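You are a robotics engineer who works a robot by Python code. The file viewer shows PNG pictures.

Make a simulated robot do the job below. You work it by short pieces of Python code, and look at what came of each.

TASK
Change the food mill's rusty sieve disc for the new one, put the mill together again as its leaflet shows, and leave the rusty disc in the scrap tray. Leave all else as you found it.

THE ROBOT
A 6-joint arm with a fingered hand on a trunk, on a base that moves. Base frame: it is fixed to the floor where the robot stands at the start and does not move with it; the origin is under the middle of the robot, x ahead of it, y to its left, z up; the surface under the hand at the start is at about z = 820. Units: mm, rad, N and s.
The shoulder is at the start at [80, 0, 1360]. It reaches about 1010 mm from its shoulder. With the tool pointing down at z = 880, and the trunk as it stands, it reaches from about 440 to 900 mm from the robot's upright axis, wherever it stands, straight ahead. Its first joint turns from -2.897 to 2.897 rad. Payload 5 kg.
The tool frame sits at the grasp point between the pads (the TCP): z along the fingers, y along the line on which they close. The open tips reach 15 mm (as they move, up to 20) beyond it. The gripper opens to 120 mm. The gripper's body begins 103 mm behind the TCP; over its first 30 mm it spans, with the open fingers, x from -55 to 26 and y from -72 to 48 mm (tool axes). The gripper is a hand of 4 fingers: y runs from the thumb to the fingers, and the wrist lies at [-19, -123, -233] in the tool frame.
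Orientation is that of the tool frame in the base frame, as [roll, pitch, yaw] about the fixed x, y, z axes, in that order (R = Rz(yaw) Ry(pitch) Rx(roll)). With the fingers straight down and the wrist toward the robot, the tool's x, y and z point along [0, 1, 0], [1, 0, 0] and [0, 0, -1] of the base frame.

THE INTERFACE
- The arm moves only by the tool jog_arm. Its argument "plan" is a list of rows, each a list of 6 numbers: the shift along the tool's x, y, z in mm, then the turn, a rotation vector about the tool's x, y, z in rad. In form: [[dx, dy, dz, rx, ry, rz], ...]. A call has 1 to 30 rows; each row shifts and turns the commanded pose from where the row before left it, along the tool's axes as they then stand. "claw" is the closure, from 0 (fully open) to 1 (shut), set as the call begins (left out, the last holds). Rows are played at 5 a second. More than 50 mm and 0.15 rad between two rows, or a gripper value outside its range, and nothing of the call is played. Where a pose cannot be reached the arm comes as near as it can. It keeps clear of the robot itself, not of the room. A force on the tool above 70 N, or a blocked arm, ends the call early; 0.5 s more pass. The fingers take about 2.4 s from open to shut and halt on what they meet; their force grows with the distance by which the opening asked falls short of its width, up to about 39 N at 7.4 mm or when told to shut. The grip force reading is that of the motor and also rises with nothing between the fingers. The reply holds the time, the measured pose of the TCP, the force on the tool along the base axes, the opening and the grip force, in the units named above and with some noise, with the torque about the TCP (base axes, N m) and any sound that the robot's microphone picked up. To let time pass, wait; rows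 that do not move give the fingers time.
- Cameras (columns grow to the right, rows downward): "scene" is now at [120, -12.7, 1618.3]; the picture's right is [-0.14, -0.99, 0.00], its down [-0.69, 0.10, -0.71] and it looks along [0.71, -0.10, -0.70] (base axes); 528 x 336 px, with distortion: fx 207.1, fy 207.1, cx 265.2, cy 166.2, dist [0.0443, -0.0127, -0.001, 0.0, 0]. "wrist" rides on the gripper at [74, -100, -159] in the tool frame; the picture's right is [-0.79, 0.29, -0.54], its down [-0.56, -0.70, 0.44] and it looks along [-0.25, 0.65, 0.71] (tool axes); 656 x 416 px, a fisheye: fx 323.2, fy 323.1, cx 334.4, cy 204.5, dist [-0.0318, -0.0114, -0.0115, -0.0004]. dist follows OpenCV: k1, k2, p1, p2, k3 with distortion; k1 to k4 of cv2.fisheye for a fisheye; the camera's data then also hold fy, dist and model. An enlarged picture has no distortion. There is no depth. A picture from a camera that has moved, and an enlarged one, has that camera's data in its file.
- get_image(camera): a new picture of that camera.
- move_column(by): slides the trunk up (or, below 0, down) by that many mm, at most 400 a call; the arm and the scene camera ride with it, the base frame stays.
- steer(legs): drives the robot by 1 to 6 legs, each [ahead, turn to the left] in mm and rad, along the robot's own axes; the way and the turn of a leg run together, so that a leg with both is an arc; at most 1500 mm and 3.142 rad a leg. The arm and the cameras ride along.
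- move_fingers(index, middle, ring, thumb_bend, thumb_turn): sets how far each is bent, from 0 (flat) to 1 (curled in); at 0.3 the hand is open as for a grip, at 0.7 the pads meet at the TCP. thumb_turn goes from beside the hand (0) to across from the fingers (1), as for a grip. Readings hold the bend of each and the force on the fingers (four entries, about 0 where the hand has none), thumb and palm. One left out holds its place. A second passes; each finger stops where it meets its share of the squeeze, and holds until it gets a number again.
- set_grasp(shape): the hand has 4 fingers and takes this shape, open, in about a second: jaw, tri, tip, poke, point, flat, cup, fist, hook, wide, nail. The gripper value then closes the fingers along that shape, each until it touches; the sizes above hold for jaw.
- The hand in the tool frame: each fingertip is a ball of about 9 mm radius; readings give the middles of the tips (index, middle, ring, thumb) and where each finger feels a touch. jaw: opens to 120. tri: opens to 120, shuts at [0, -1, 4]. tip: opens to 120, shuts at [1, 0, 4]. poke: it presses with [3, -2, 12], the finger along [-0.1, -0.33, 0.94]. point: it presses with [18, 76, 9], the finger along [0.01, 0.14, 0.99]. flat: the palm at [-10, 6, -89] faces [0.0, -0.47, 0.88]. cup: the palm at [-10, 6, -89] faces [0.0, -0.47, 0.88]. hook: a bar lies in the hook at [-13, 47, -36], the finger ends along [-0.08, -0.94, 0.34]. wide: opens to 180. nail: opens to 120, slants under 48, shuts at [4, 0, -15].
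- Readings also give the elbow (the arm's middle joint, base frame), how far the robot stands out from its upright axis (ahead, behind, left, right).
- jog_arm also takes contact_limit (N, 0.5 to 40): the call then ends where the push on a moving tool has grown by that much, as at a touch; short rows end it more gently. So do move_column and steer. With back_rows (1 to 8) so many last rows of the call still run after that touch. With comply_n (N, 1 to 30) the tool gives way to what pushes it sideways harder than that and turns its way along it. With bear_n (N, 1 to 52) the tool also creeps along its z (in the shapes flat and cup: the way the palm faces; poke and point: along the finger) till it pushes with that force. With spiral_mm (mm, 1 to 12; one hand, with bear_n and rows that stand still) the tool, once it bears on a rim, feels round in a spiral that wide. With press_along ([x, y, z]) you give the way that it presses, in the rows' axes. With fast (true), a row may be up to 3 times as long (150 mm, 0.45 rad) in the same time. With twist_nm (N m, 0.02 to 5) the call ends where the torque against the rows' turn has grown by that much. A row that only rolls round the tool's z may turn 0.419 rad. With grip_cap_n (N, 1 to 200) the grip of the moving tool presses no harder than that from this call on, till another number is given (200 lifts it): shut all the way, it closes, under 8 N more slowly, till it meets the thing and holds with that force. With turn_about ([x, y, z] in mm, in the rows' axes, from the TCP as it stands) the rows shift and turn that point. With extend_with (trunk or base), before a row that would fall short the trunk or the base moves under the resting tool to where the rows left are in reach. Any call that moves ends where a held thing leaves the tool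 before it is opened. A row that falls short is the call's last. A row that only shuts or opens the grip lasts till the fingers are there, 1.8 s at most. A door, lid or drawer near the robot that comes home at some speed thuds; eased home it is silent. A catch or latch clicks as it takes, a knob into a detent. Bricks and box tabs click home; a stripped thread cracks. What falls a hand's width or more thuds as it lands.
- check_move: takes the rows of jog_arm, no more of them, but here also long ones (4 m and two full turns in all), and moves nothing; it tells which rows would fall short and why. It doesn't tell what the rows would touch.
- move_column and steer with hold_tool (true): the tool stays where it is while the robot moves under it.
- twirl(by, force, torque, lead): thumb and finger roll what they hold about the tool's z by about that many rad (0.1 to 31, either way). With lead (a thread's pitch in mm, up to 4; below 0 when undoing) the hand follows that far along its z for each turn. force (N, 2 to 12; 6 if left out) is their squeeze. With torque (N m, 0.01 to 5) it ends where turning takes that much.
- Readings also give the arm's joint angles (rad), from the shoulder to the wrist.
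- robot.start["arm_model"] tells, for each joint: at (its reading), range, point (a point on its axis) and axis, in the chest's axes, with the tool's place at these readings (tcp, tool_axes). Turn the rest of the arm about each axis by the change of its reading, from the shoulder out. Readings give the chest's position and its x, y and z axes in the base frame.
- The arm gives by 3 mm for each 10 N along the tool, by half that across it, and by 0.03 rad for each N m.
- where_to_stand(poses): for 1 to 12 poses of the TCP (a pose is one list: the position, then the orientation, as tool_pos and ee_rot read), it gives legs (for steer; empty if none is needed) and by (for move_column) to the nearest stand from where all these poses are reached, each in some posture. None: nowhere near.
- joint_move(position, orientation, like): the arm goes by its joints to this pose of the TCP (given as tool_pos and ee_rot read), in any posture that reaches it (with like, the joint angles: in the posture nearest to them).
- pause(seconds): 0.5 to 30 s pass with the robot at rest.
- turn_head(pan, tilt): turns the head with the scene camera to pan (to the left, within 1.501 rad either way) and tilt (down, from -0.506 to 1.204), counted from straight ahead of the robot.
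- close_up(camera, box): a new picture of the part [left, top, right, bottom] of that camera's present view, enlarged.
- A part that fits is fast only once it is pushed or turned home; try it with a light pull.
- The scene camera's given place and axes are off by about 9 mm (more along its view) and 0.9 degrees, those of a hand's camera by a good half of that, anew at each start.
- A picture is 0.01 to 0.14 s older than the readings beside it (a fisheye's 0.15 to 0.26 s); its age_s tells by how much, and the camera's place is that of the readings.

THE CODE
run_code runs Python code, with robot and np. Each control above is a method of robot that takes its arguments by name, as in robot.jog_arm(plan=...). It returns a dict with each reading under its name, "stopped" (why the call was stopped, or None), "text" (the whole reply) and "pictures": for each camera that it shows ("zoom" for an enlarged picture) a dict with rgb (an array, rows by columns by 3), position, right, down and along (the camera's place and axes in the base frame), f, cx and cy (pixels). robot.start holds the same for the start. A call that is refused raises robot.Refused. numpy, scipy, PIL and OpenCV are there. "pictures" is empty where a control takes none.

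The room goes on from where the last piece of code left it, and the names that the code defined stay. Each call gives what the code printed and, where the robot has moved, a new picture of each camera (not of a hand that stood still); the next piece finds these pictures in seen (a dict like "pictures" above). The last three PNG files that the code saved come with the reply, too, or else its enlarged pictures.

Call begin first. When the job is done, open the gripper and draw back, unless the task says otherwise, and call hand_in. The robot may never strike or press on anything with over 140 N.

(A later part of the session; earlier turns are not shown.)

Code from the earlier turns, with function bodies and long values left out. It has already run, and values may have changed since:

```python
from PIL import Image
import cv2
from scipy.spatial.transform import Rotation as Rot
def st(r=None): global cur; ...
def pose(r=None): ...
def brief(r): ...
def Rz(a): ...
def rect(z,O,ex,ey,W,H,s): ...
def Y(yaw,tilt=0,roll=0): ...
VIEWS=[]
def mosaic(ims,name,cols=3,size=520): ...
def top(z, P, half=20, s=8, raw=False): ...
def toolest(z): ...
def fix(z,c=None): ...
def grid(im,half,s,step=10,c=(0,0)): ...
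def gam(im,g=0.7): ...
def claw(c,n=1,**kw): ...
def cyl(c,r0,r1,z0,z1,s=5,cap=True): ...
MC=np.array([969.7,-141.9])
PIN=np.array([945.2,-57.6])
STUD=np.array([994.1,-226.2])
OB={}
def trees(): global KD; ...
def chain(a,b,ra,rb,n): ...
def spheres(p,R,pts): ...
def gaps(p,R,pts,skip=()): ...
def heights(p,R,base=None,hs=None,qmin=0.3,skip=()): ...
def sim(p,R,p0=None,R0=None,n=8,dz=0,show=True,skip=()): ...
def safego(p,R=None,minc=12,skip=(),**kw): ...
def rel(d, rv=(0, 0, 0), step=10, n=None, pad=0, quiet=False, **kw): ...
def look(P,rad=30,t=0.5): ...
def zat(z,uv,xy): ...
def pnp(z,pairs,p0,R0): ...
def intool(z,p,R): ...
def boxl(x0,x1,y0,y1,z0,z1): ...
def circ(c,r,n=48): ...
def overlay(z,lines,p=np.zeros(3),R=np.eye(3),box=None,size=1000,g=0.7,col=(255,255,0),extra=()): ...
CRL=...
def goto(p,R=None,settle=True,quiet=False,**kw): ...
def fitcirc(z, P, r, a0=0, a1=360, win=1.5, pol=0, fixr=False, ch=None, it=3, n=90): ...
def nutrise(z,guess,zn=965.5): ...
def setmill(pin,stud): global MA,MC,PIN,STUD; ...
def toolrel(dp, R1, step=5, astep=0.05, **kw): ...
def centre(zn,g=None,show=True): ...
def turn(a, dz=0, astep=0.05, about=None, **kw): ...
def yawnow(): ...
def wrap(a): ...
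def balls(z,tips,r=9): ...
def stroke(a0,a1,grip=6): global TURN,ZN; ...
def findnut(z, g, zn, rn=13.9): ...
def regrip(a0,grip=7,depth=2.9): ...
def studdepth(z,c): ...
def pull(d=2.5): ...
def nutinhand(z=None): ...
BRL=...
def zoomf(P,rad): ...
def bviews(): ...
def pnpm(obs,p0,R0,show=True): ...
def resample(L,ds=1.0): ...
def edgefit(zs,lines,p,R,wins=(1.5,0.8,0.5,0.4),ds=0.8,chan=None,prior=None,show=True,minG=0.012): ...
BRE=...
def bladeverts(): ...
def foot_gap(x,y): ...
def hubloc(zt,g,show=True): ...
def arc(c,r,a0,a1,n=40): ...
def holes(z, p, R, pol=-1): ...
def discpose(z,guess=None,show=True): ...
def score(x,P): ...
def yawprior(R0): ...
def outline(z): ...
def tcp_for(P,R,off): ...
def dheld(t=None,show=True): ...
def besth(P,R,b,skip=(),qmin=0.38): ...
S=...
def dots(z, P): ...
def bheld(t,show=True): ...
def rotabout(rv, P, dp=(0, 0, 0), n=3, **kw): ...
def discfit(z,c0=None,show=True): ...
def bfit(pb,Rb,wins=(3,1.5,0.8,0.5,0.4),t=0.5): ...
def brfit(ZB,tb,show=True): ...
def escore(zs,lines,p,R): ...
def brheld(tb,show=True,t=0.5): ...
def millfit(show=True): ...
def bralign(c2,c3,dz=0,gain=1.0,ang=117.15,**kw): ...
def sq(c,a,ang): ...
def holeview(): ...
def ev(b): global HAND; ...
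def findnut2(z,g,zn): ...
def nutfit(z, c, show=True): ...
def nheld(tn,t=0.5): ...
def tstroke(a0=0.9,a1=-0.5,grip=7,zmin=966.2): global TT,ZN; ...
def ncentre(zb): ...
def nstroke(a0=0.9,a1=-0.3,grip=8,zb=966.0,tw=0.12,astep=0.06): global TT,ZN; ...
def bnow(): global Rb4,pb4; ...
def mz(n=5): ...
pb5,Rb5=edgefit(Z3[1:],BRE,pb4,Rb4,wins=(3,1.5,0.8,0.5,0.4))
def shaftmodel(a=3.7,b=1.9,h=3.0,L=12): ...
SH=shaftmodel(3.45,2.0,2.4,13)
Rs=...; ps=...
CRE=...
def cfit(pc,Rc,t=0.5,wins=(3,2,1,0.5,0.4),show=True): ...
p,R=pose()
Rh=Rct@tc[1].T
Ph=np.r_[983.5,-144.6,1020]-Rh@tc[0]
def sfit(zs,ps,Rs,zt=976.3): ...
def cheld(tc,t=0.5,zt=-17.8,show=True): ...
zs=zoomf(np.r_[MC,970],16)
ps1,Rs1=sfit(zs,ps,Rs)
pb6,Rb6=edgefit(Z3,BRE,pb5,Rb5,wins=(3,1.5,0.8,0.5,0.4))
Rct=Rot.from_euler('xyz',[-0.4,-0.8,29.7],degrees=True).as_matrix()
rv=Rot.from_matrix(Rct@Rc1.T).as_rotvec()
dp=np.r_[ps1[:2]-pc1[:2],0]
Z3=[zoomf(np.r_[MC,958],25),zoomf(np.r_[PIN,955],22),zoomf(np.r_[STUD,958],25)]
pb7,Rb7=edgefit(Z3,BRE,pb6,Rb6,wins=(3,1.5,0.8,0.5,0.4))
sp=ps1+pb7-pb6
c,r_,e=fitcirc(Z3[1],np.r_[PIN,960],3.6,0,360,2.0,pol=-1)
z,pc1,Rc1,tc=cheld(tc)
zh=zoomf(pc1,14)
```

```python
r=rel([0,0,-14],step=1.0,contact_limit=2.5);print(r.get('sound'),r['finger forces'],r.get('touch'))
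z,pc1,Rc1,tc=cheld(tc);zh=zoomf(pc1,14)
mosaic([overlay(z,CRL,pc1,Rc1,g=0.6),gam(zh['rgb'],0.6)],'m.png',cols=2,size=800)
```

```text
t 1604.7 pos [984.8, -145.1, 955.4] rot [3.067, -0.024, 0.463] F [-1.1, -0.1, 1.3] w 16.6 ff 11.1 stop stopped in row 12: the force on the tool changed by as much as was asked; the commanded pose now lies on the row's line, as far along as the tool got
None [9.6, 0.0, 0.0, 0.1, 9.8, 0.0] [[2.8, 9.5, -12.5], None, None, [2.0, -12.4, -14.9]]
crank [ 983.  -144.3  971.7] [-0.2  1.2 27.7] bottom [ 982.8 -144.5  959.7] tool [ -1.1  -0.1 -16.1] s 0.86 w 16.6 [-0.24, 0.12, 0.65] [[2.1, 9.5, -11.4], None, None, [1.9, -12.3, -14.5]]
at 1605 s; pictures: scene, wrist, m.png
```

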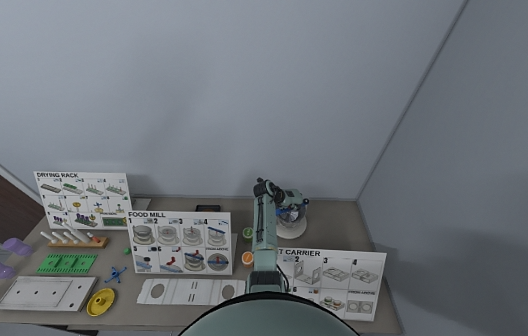

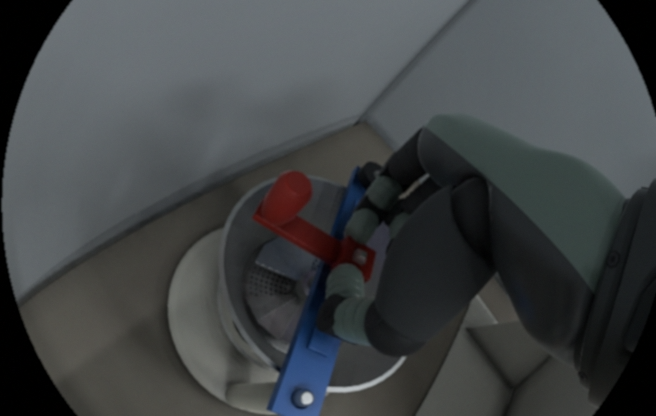

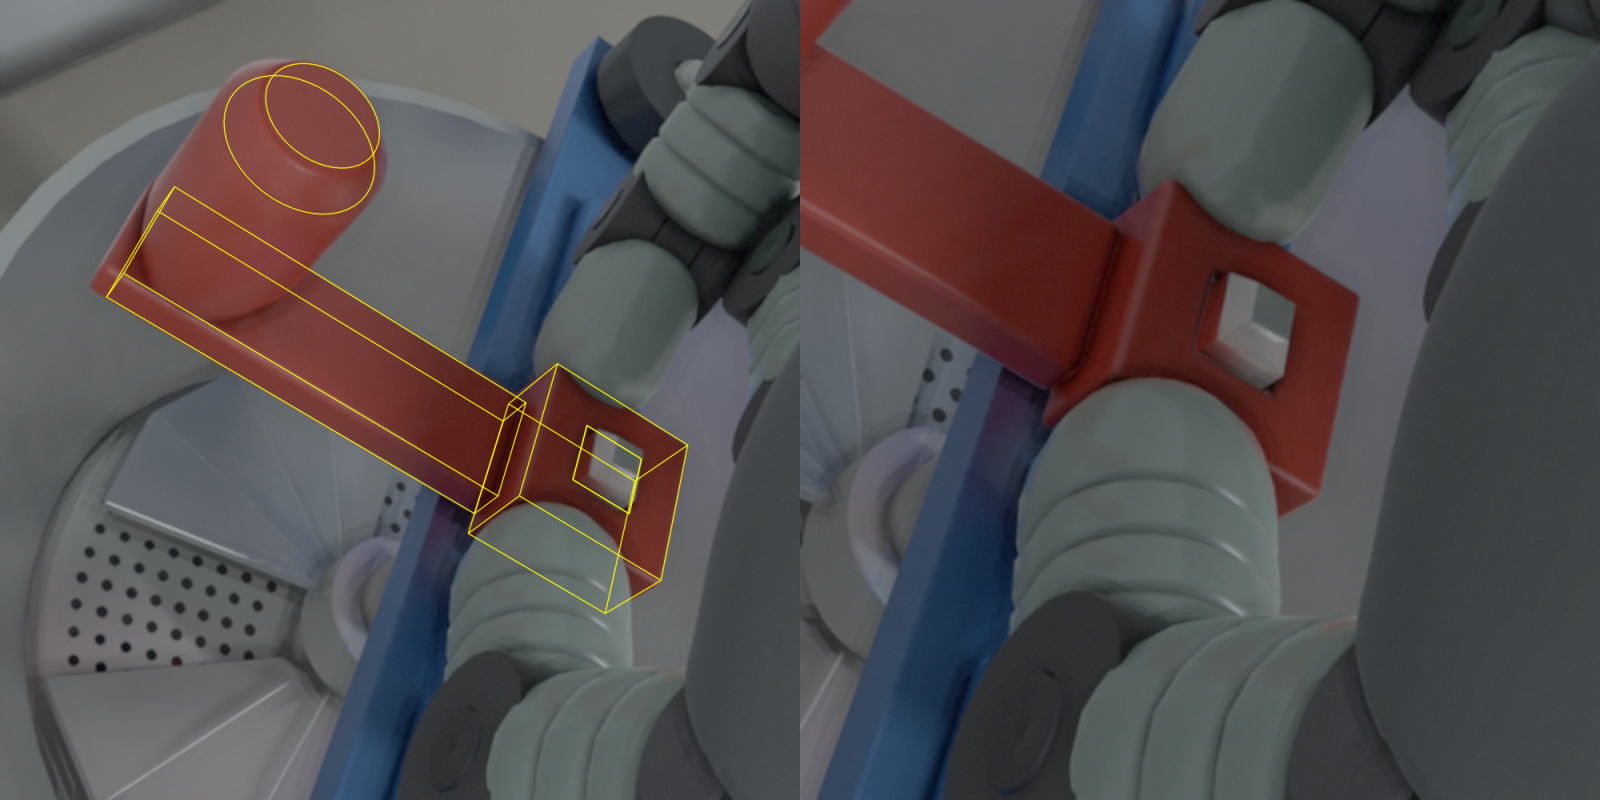

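```python
r=rel([0,0,-3],step=0.5,contact_limit=4.5);print(r.get('sound'),r['finger forces'],r.get('touch'))
z,pc1,Rc1,tc=cheld(tc);zh=zoomf(pc1,14)
r=rel([0,0,0.8],n=1,pad=1)
r=claw(0.72,5);brief(r);print(r.get('sound'))
r=rel([0,0,25],step=5,contact_limit=3)
z2=look(np.r_[MC,972],16);z3=zoomf(np.r_[MC,965]+[22,13,0],48)
mosaic([gam(zh['rgb'],0.6),gam(z2['rgb'],0.6),gam(z3['rgb'],0.6)],'m.png',cols=3,size=640)
print(len(VIEWS),[ (i,list(V.keys()),V['p'].round(0)) for i,V in enumerate(VIEWS[:22])])
```

```text
t 1607.3 pos [985.1, -145.0, 955.0] rot [3.069, -0.024, 0.463] F [1.1, -0.5, 0.5] w 16.6 ff 11.0 stop stopped in row 6: the force on the tool changed by as much as was asked; the commanded pose now lies on the row's line, as far along as the tool got
None [10.1, 0.0, 0.0, 0.0, 10.2, 0.0] [[2.6, 9.5, -12.1], None, None, [2.0, -13.0, -14.6]]
crank [ 983.2 -144.   971.8] [-0.3  1.9 27.6] bottom [ 982.9 -144.2  959.8] tool [ -1.1  -0.2 -16.5] s 0.84 w 16.8 [-0.17, 0.27, 1.52] [[1.9, 8.9, -11.6], None, None, [1.8, -13.5, -15.0]]
t 1608.3 pos [985.1, -145.0, 955.1] rot [3.069, -0.024, 0.463] F [0.3, 0.5, 0.8] w 16.8 ff 11.0 stop None
t 1610.3 pos [985.2, -145.0, 954.9] rot [3.067, -0.024, 0.463] F [-0.9, -0.4, -0.9] w 34.4 ff 0.1 stop None
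None
t 1611.7 pos [985.7, -144.1, 979.6] rot [3.067, -0.024, 0.463] F [0.5, 0.3, 0.4] w 34.4 ff 0.0 stop None
284 [(0, ['p', 'R', 'w', 'mill', 'disc', 'pea', 'q'], array([ 960., -228., 1130.])), (1, ['p', 'R', 'w', 'mill', 'disc', 'pea', 'q'], array([ 900., -170., 1080.])), (2, ['p', 'R', 'w', 'mill', 'disc', 'pea', 'q'], array([ 901., -201., 1100.])), (3, ['p', 'R', 'w', 'mill', 'disc', 'pea', 'q'], array([ 959., -100., 1099.])), (4, ['p', 'R', 'w', 'mill', 'pea', 'q'], array([1010., -220., 1090.])), (5, ['p', 'R', 'w', 'mill', 'pea', 'q'], array([1001., -152., 1100.])), (6, ['p', 'R', 'w', 'mill', 'disc', 'pea', 'carrot', 'q'], array([ 959., -128., 1109.])), (7, ['p', 'R', 'w', 'mill', 'pea', 'carrot', 'q'], array([ 901., -131., 1100.])), (8, ['p', 'R', 'w', 'mill', 'disc', 'pea', 'carrot', 'q'], array([ 900.,  -61., 1100.])), (9, ['p', 'R', 'w', 'mill', 'disc', 'pea', 'q'], array([ 930., -230., 1102.])), (10, ['p', 'R', 'w', 'mill', 'disc', 'pea', 'q'], array([ 961., -239., 1079.])), (11, ['p', 'R', 'w', 'mill', 'disc', 'q'], array([ 981., -260., 1060.])), (12, ['p', 'R', 'w', 'pcTL', 'pcTR', 'fmTR'], array([ 760., -199., 1180.])), (13, ['p', 'R', 'w', 'pcTR'], array([ 728., -381., 1181.])), (14, ['p', 'R', 'w', 'pcTL', 'pcTR', 'fmTR'], array([ 780., -419., 1201.])), (15, ['p', 'R', 'w', 'pcTL', 'fmTR'], array([ 820.,  -80., 1197.])), (16, ['p', 'R', 'w', 'z'], array([ 972., -144., 1000.])), (17, ['p', 'R', 'w', 'z'], array([ 971., -142.,  974.])), (18, ['p', 'R', 'w', 'z'], array([ 971., -142.,  974.])), (19, ['p', 'R', 'w', 'z'], array([ 971., -140., 1004.])), (20, ['p', 'R', 'w', 'z'], array([1000.,   40., 1039.])), (21, ['p', 'R', 'w', 'z'], array([1021.,   51.,  862.]))]
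at 1612 s; pictures: scene, wrist, m.png
```

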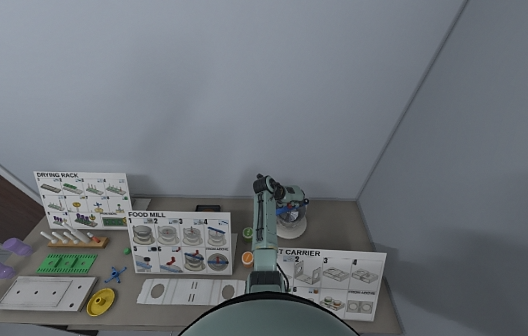

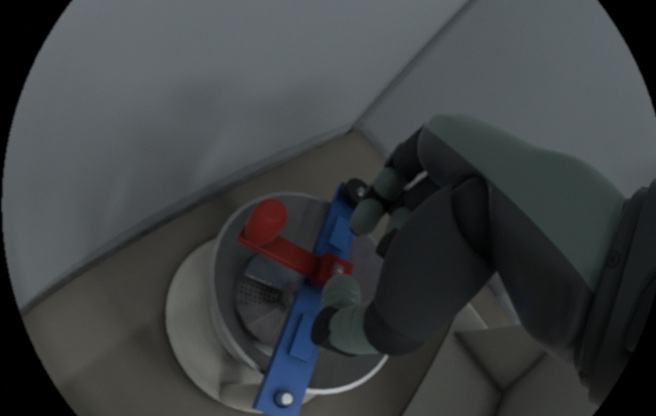

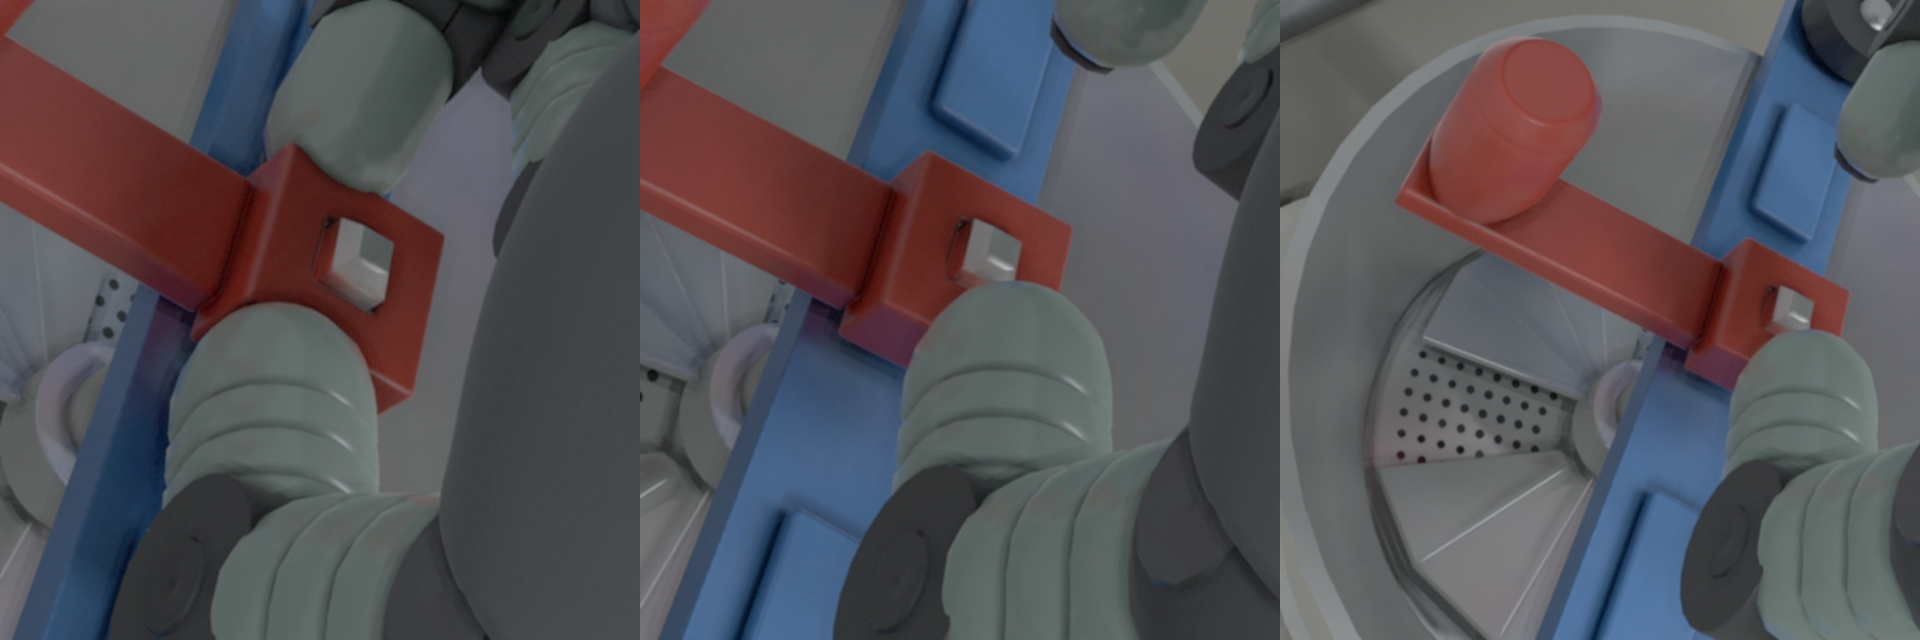

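```python
V=VIEWS[16];print(Rot.from_matrix(V['R']).as_euler('xyz'))
MC0=(np.array([945.2,-57.6])+np.array([994.1,-226.2]))/2;da=np.radians(117.0)-np.arctan2(226.2-57.6,945.2-994.1);print(MC0,np.degrees(da))
Rv=Rz(da)@V['R'];Pv=np.r_[983.0,-144.5,0]+Rz(da)@(V['p']-np.r_[MC0,0])
OB['crank']=np.vstack([cyl(MC,11,11,960,973),cyl(MC+55.8*np.array([np.cos(0.5),np.sin(0.5)]),10,10,960,999)]);trees()
r=rel([0,0,15],step=8,quiet=True)
safego(Pv,Rv,step=8,minc=5)
z2=look(np.r_[983,-144.5,972],16)
z0=V['z']
def crop(z,P,half=28):
    return gam(top(z,P,half,12),0.6)
a=top(z0,np.r_[MC0,972.5],30,12);b=top(z2,np.r_[983.0,-144.5,972.5],30,12)
Mr=cv2.getRotationMatrix2D((360,360),np.degrees(da),1);a=cv2.warpAffine(a,Mr,(720,720))
mosaic([grid(gam(a,0.6),30,12,5),grid(gam(b,0.6),30,12,5)],'m.png',cols=2,size=720)
```

```text
[-3.14  -0.001  0.269]
[ 969.65 -141.9 ] 10.825960183275589
t 1614.1 pos [986.9, -143.6, 1001.0] rot [-3.14, 0.002, 0.455] F [0.2, 1.1, -0.7] w 34.3 ff 0.1 stop None
at 1615 s; pictures: scene, wrist, m.png
```

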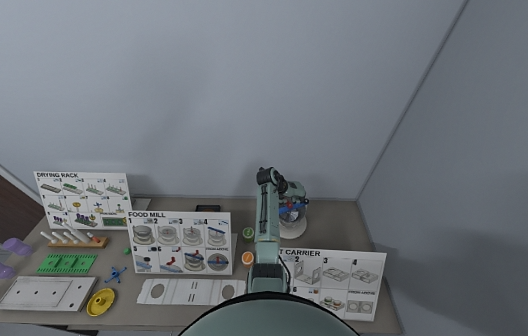

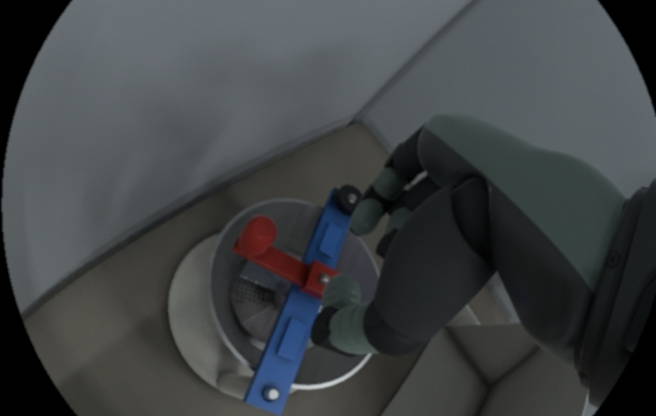

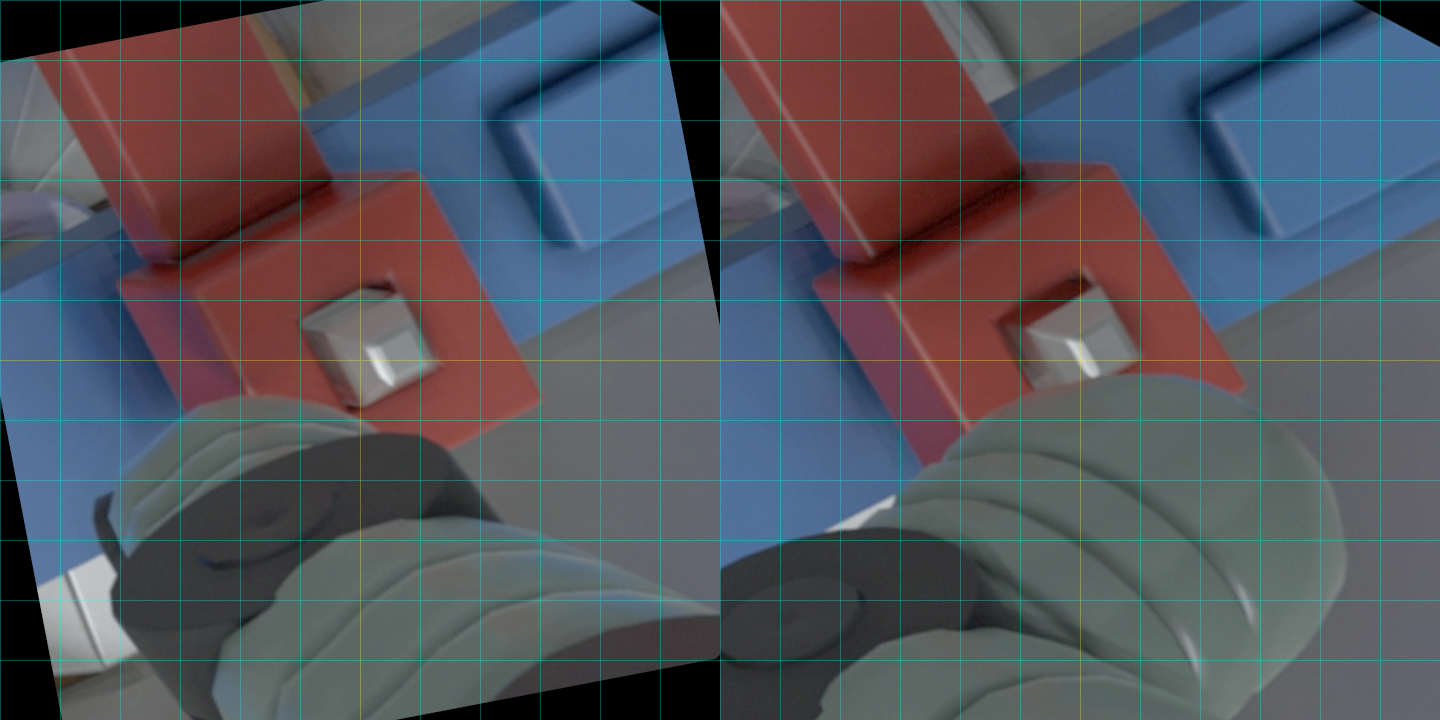

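```python
r=rel([0,0,60],step=12,quiet=True)
safego([960,-190,1090],Y(0.1),step=20,astep=0.1)
z1=look(np.r_[MC,935],95);z2=zoomf(np.r_[STUD,960],26);z3=zoomf(np.r_[MC,905],55);z4=zoomf(np.r_[PIN,955],26)
mosaic([gam(a['rgb']) for a in (z1,z2,z3,z4)],'m.png',cols=2,size=700)
x=discfit(z3)
```

```text
t 1619.7 pos [961.5, -190.6, 1091.4] rot [3.141, 0.002, 1.675] F [-0.4, -0.4, -0.2] w 34.3 ff 0.1 stop None
disc [ 983.02 -145.16  896.89] 65 0.124
at 1620 s; pictures: scene, wrist, m.png
```

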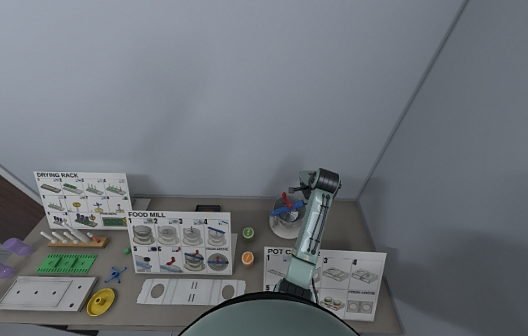

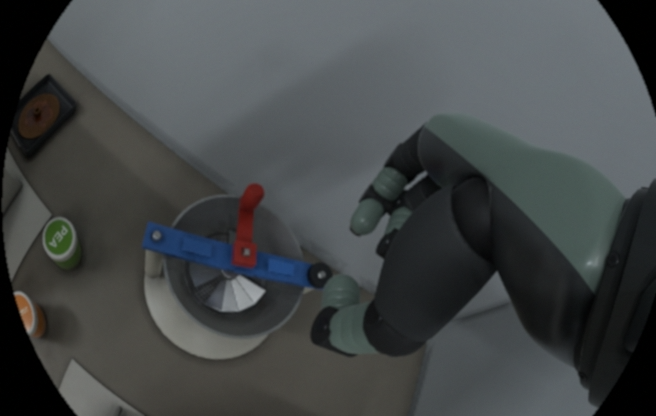

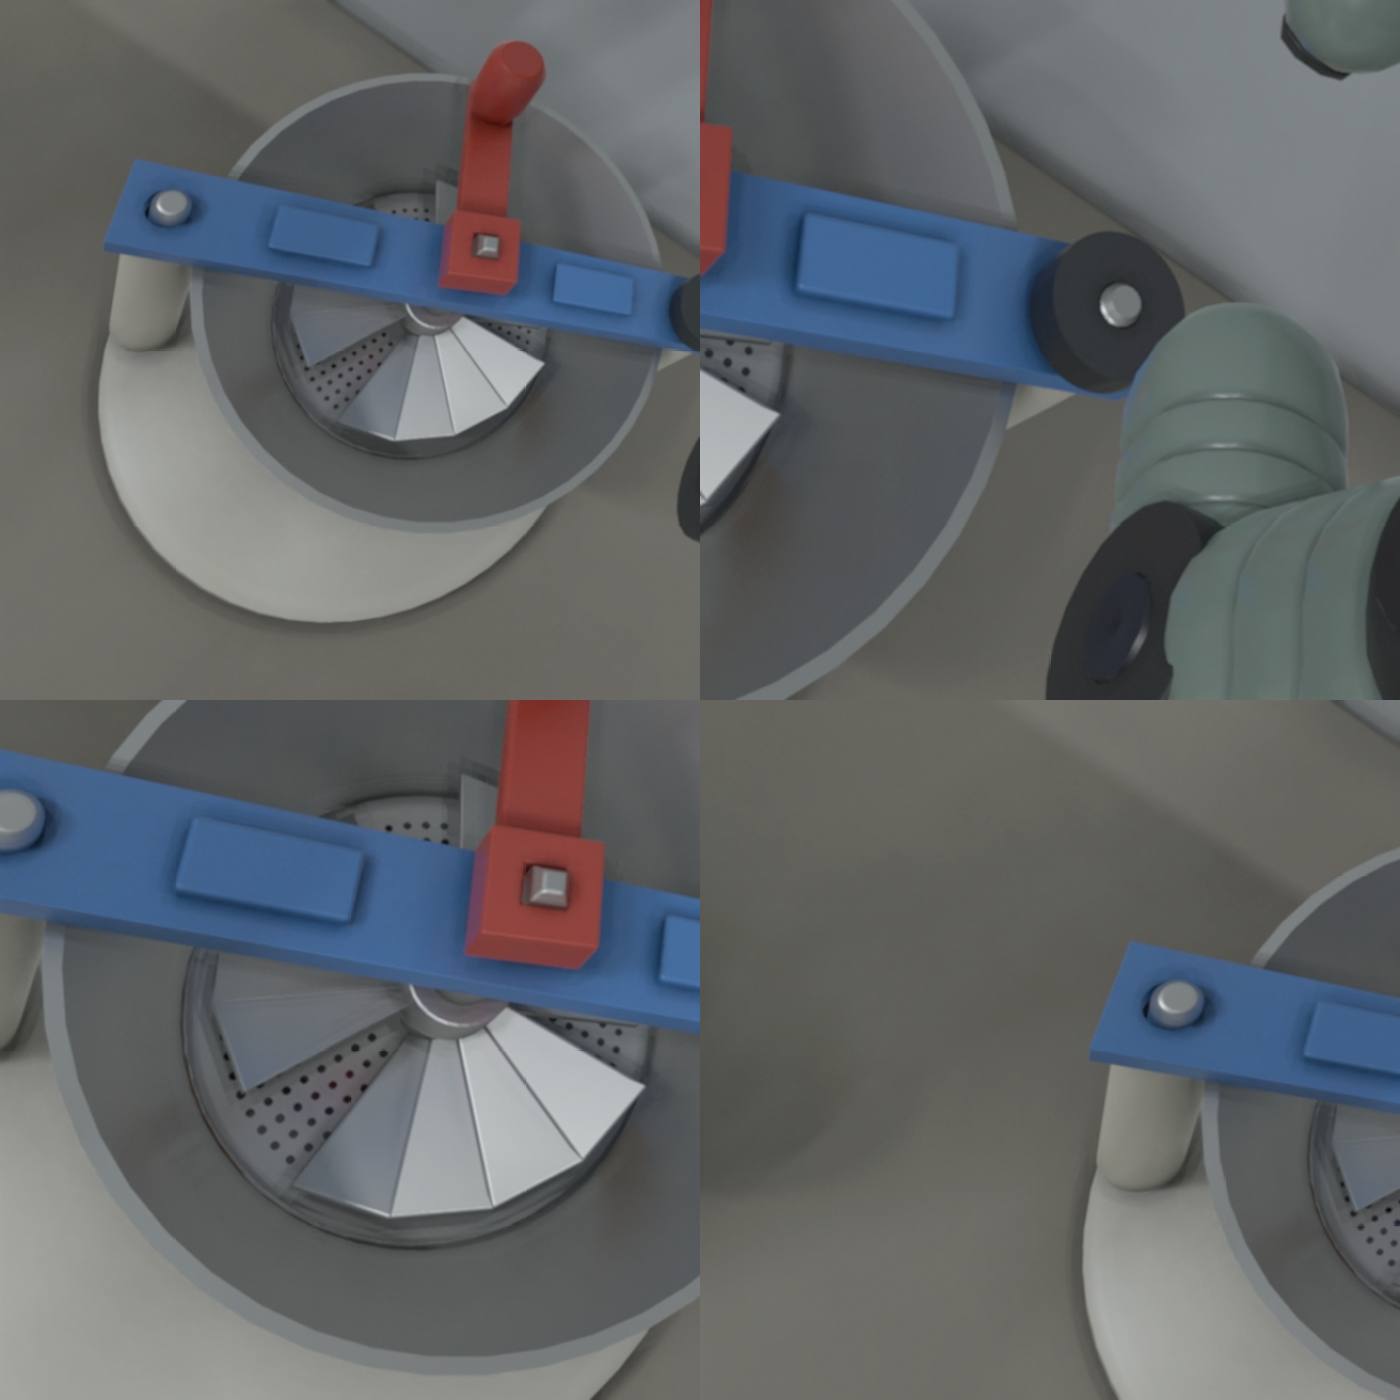

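```python
safego([950,-190,1190],Y(0.1),step=20)
r=st(robot.set_grasp(shape='jaw'));r=claw(0.0,3,grip_cap_n=200)
safego([760,-260,1215],Y(0.0),step=25)
S=robot.get_image(camera='scene')['pictures']['scene']
a=robot.close_up(camera='scene',box=[120,196,245,284])['pictures']['zoom']
b=robot.close_up(camera='scene',box=[180,175,330,275])['pictures']['zoom']
Image.fromarray(np.asarray(a['rgb']).astype(np.uint8)).resize((1200,int(1200*a['rgb'].shape[0]/a['rgb'].shape[1]))).save('leaf.png')
Image.fromarray(np.asarray(b['rgb']).astype(np.uint8)).resize((1200,int(1200*b['rgb'].shape[0]/b['rgb'].shape[1]))).save('tab.png')
S0=robot.start['pictures']['scene']
def tv(s): return rect(s,np.array([1150,900,820.]),np.array([0,-1,0.]),np.array([-1,0,0.]),1500,700,0.9)
try:
    Image.fromarray(np.vstack([tv(S0),tv(S)]).astype(np.uint8)).save('cmp.png')
except Exception as e: print(e)
```

```text
t 1622.1 pos [949.0, -189.7, 1189.8] rot [-3.141, 0.002, 1.674] F [0.2, 0.9, 0.6] w 34.3 ff 0.0 stop None
gaps {'hand': (134, 'pc'), 'wrist': (242, 'wall'), 'fore': (147, 'pc'), 'up': (148, 'pc')} ikerr 9.3 q [ 0.76  0.19  0.    2.44  0.43 -2.01 -0.34]
Traceback (most recent call last):
  File "code173", line 3, in <module>
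    safego([760,-260,1215],Y(0.0),step=25)
    ~~~~~~^^^^^^^^^^^^^^^^^^^^^^^^^^^^^^^^
  File "code31", line 70, in safego
    sim(p,R,skip=skip); raise RuntimeError('unsafe move')
                        ^^^^^^^^^^^^^^^^^^^^^^^^^^^^^^^^^
RuntimeError: unsafe move
at 1624 s; pictures: scene, wrist
```

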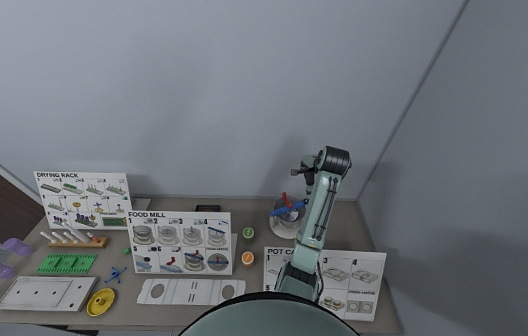

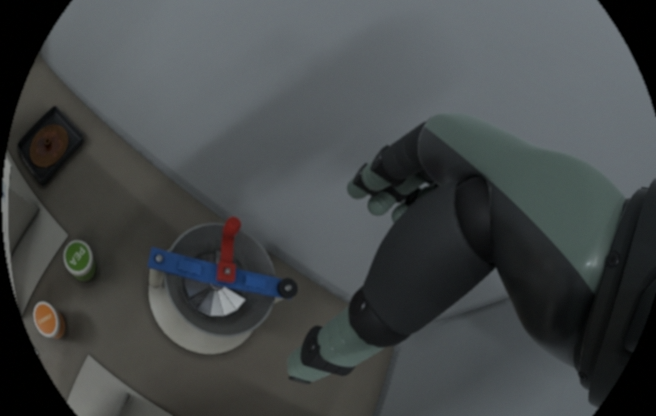

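```python
safego([870,-270,1185],Y(0.0),step=25)
S=robot.get_image(camera='scene')['pictures']['scene']
a=robot.close_up(camera='scene',box=[120,196,245,284])['pictures']['zoom']
b=robot.close_up(camera='scene',box=[180,175,330,275])['pictures']['zoom']
Image.fromarray(np.asarray(a['rgb']).astype(np.uint8)).resize((1200,int(1200*a['rgb'].shape[0]/a['rgb'].shape[1]))).save('leaf.png')
Image.fromarray(np.asarray(b['rgb']).astype(np.uint8)).resize((1200,int(1200*b['rgb'].shape[0]/b['rgb'].shape[1]))).save('tab.png')
S0=robot.start['pictures']['scene']
def tv(s): return rect(s,np.array([1150,900,820.]),np.array([0,-1,0.]),np.array([-1,0,0.]),1500,700,0.9)
try:
    Image.fromarray(np.vstack([tv(S0),tv(S)]).astype(np.uint8)).save('cmp.png')
except Exception as e: print(e)
```

```text
t 1628.1 pos [869.1, -268.8, 1184.5] rot [3.141, -0.001, 1.57] F [0.1, -0.6, 0.5] w 113.2 ff 0.0 stop None
at 1629 s; pictures: scene, wrist, leaf.png, tab.png, cmp.png
```

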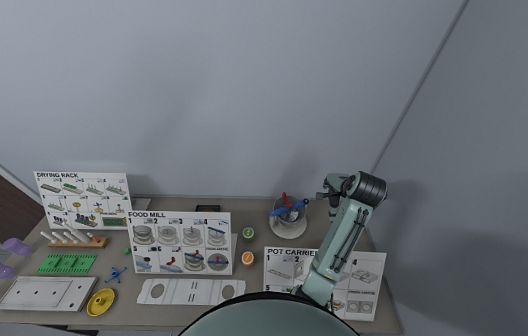

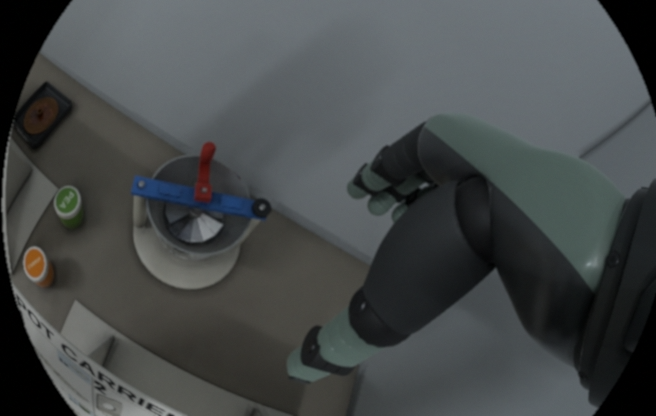

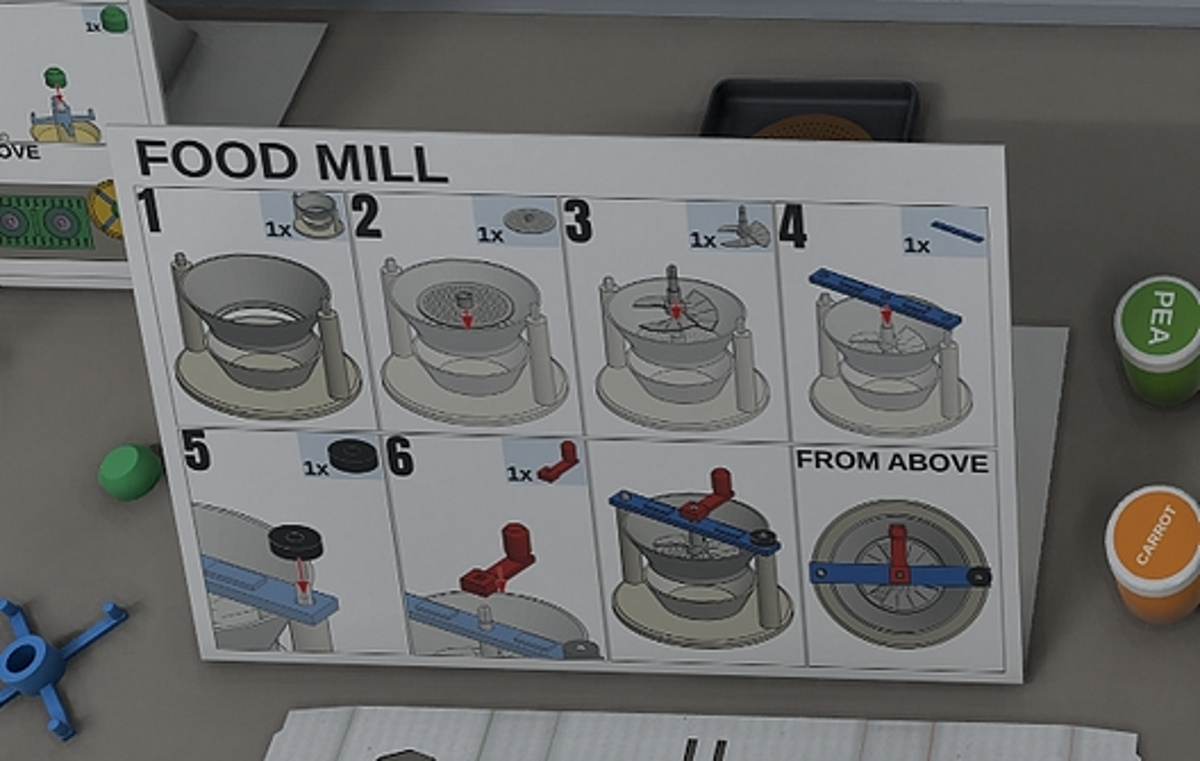

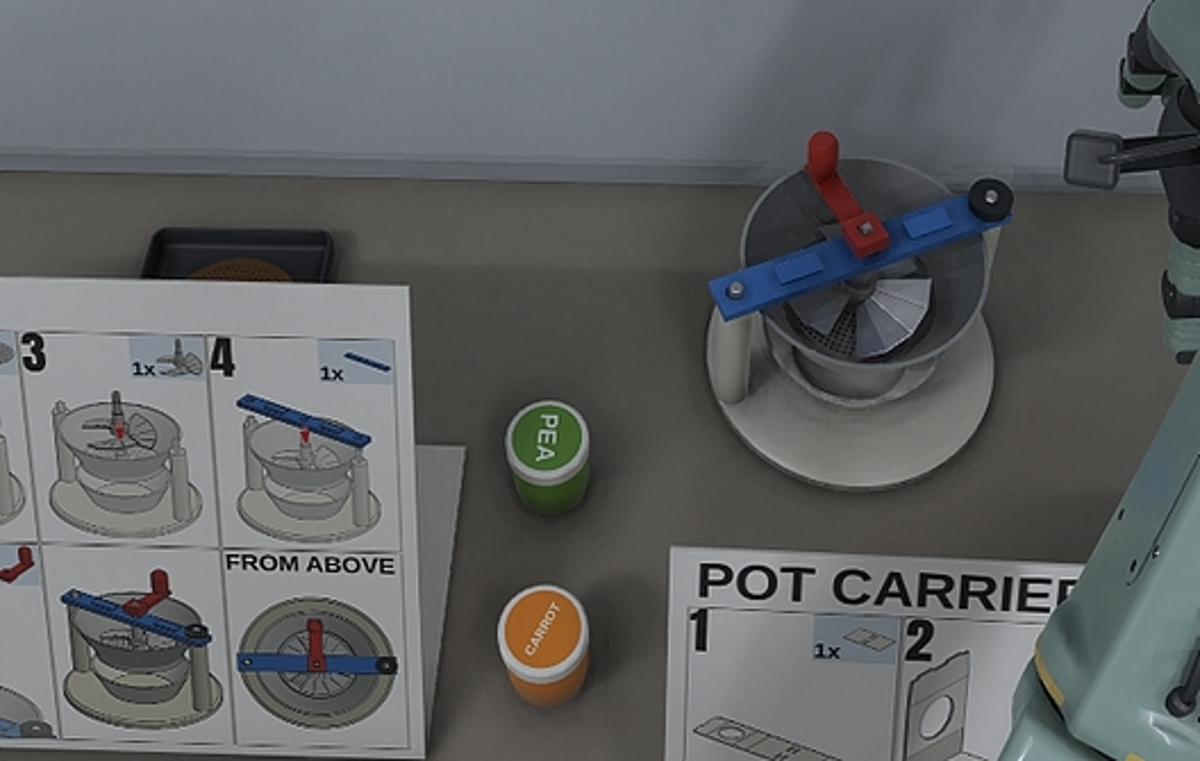

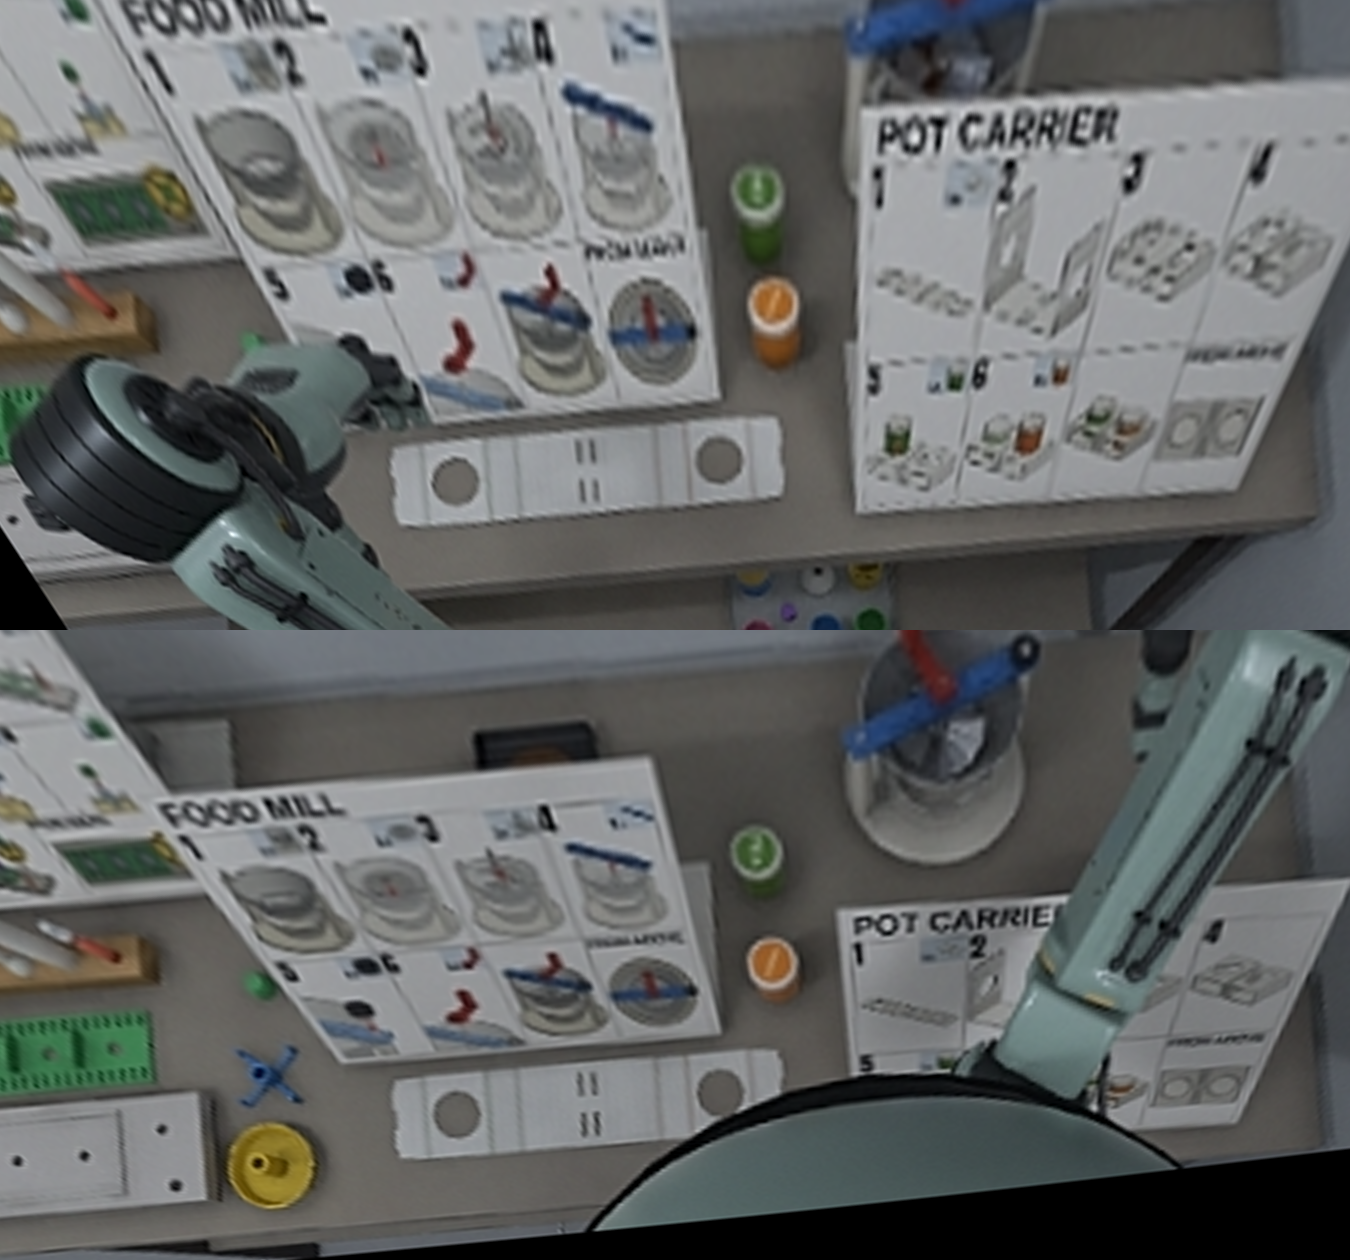

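Request:
hand_in()

```text
Handed in.
```

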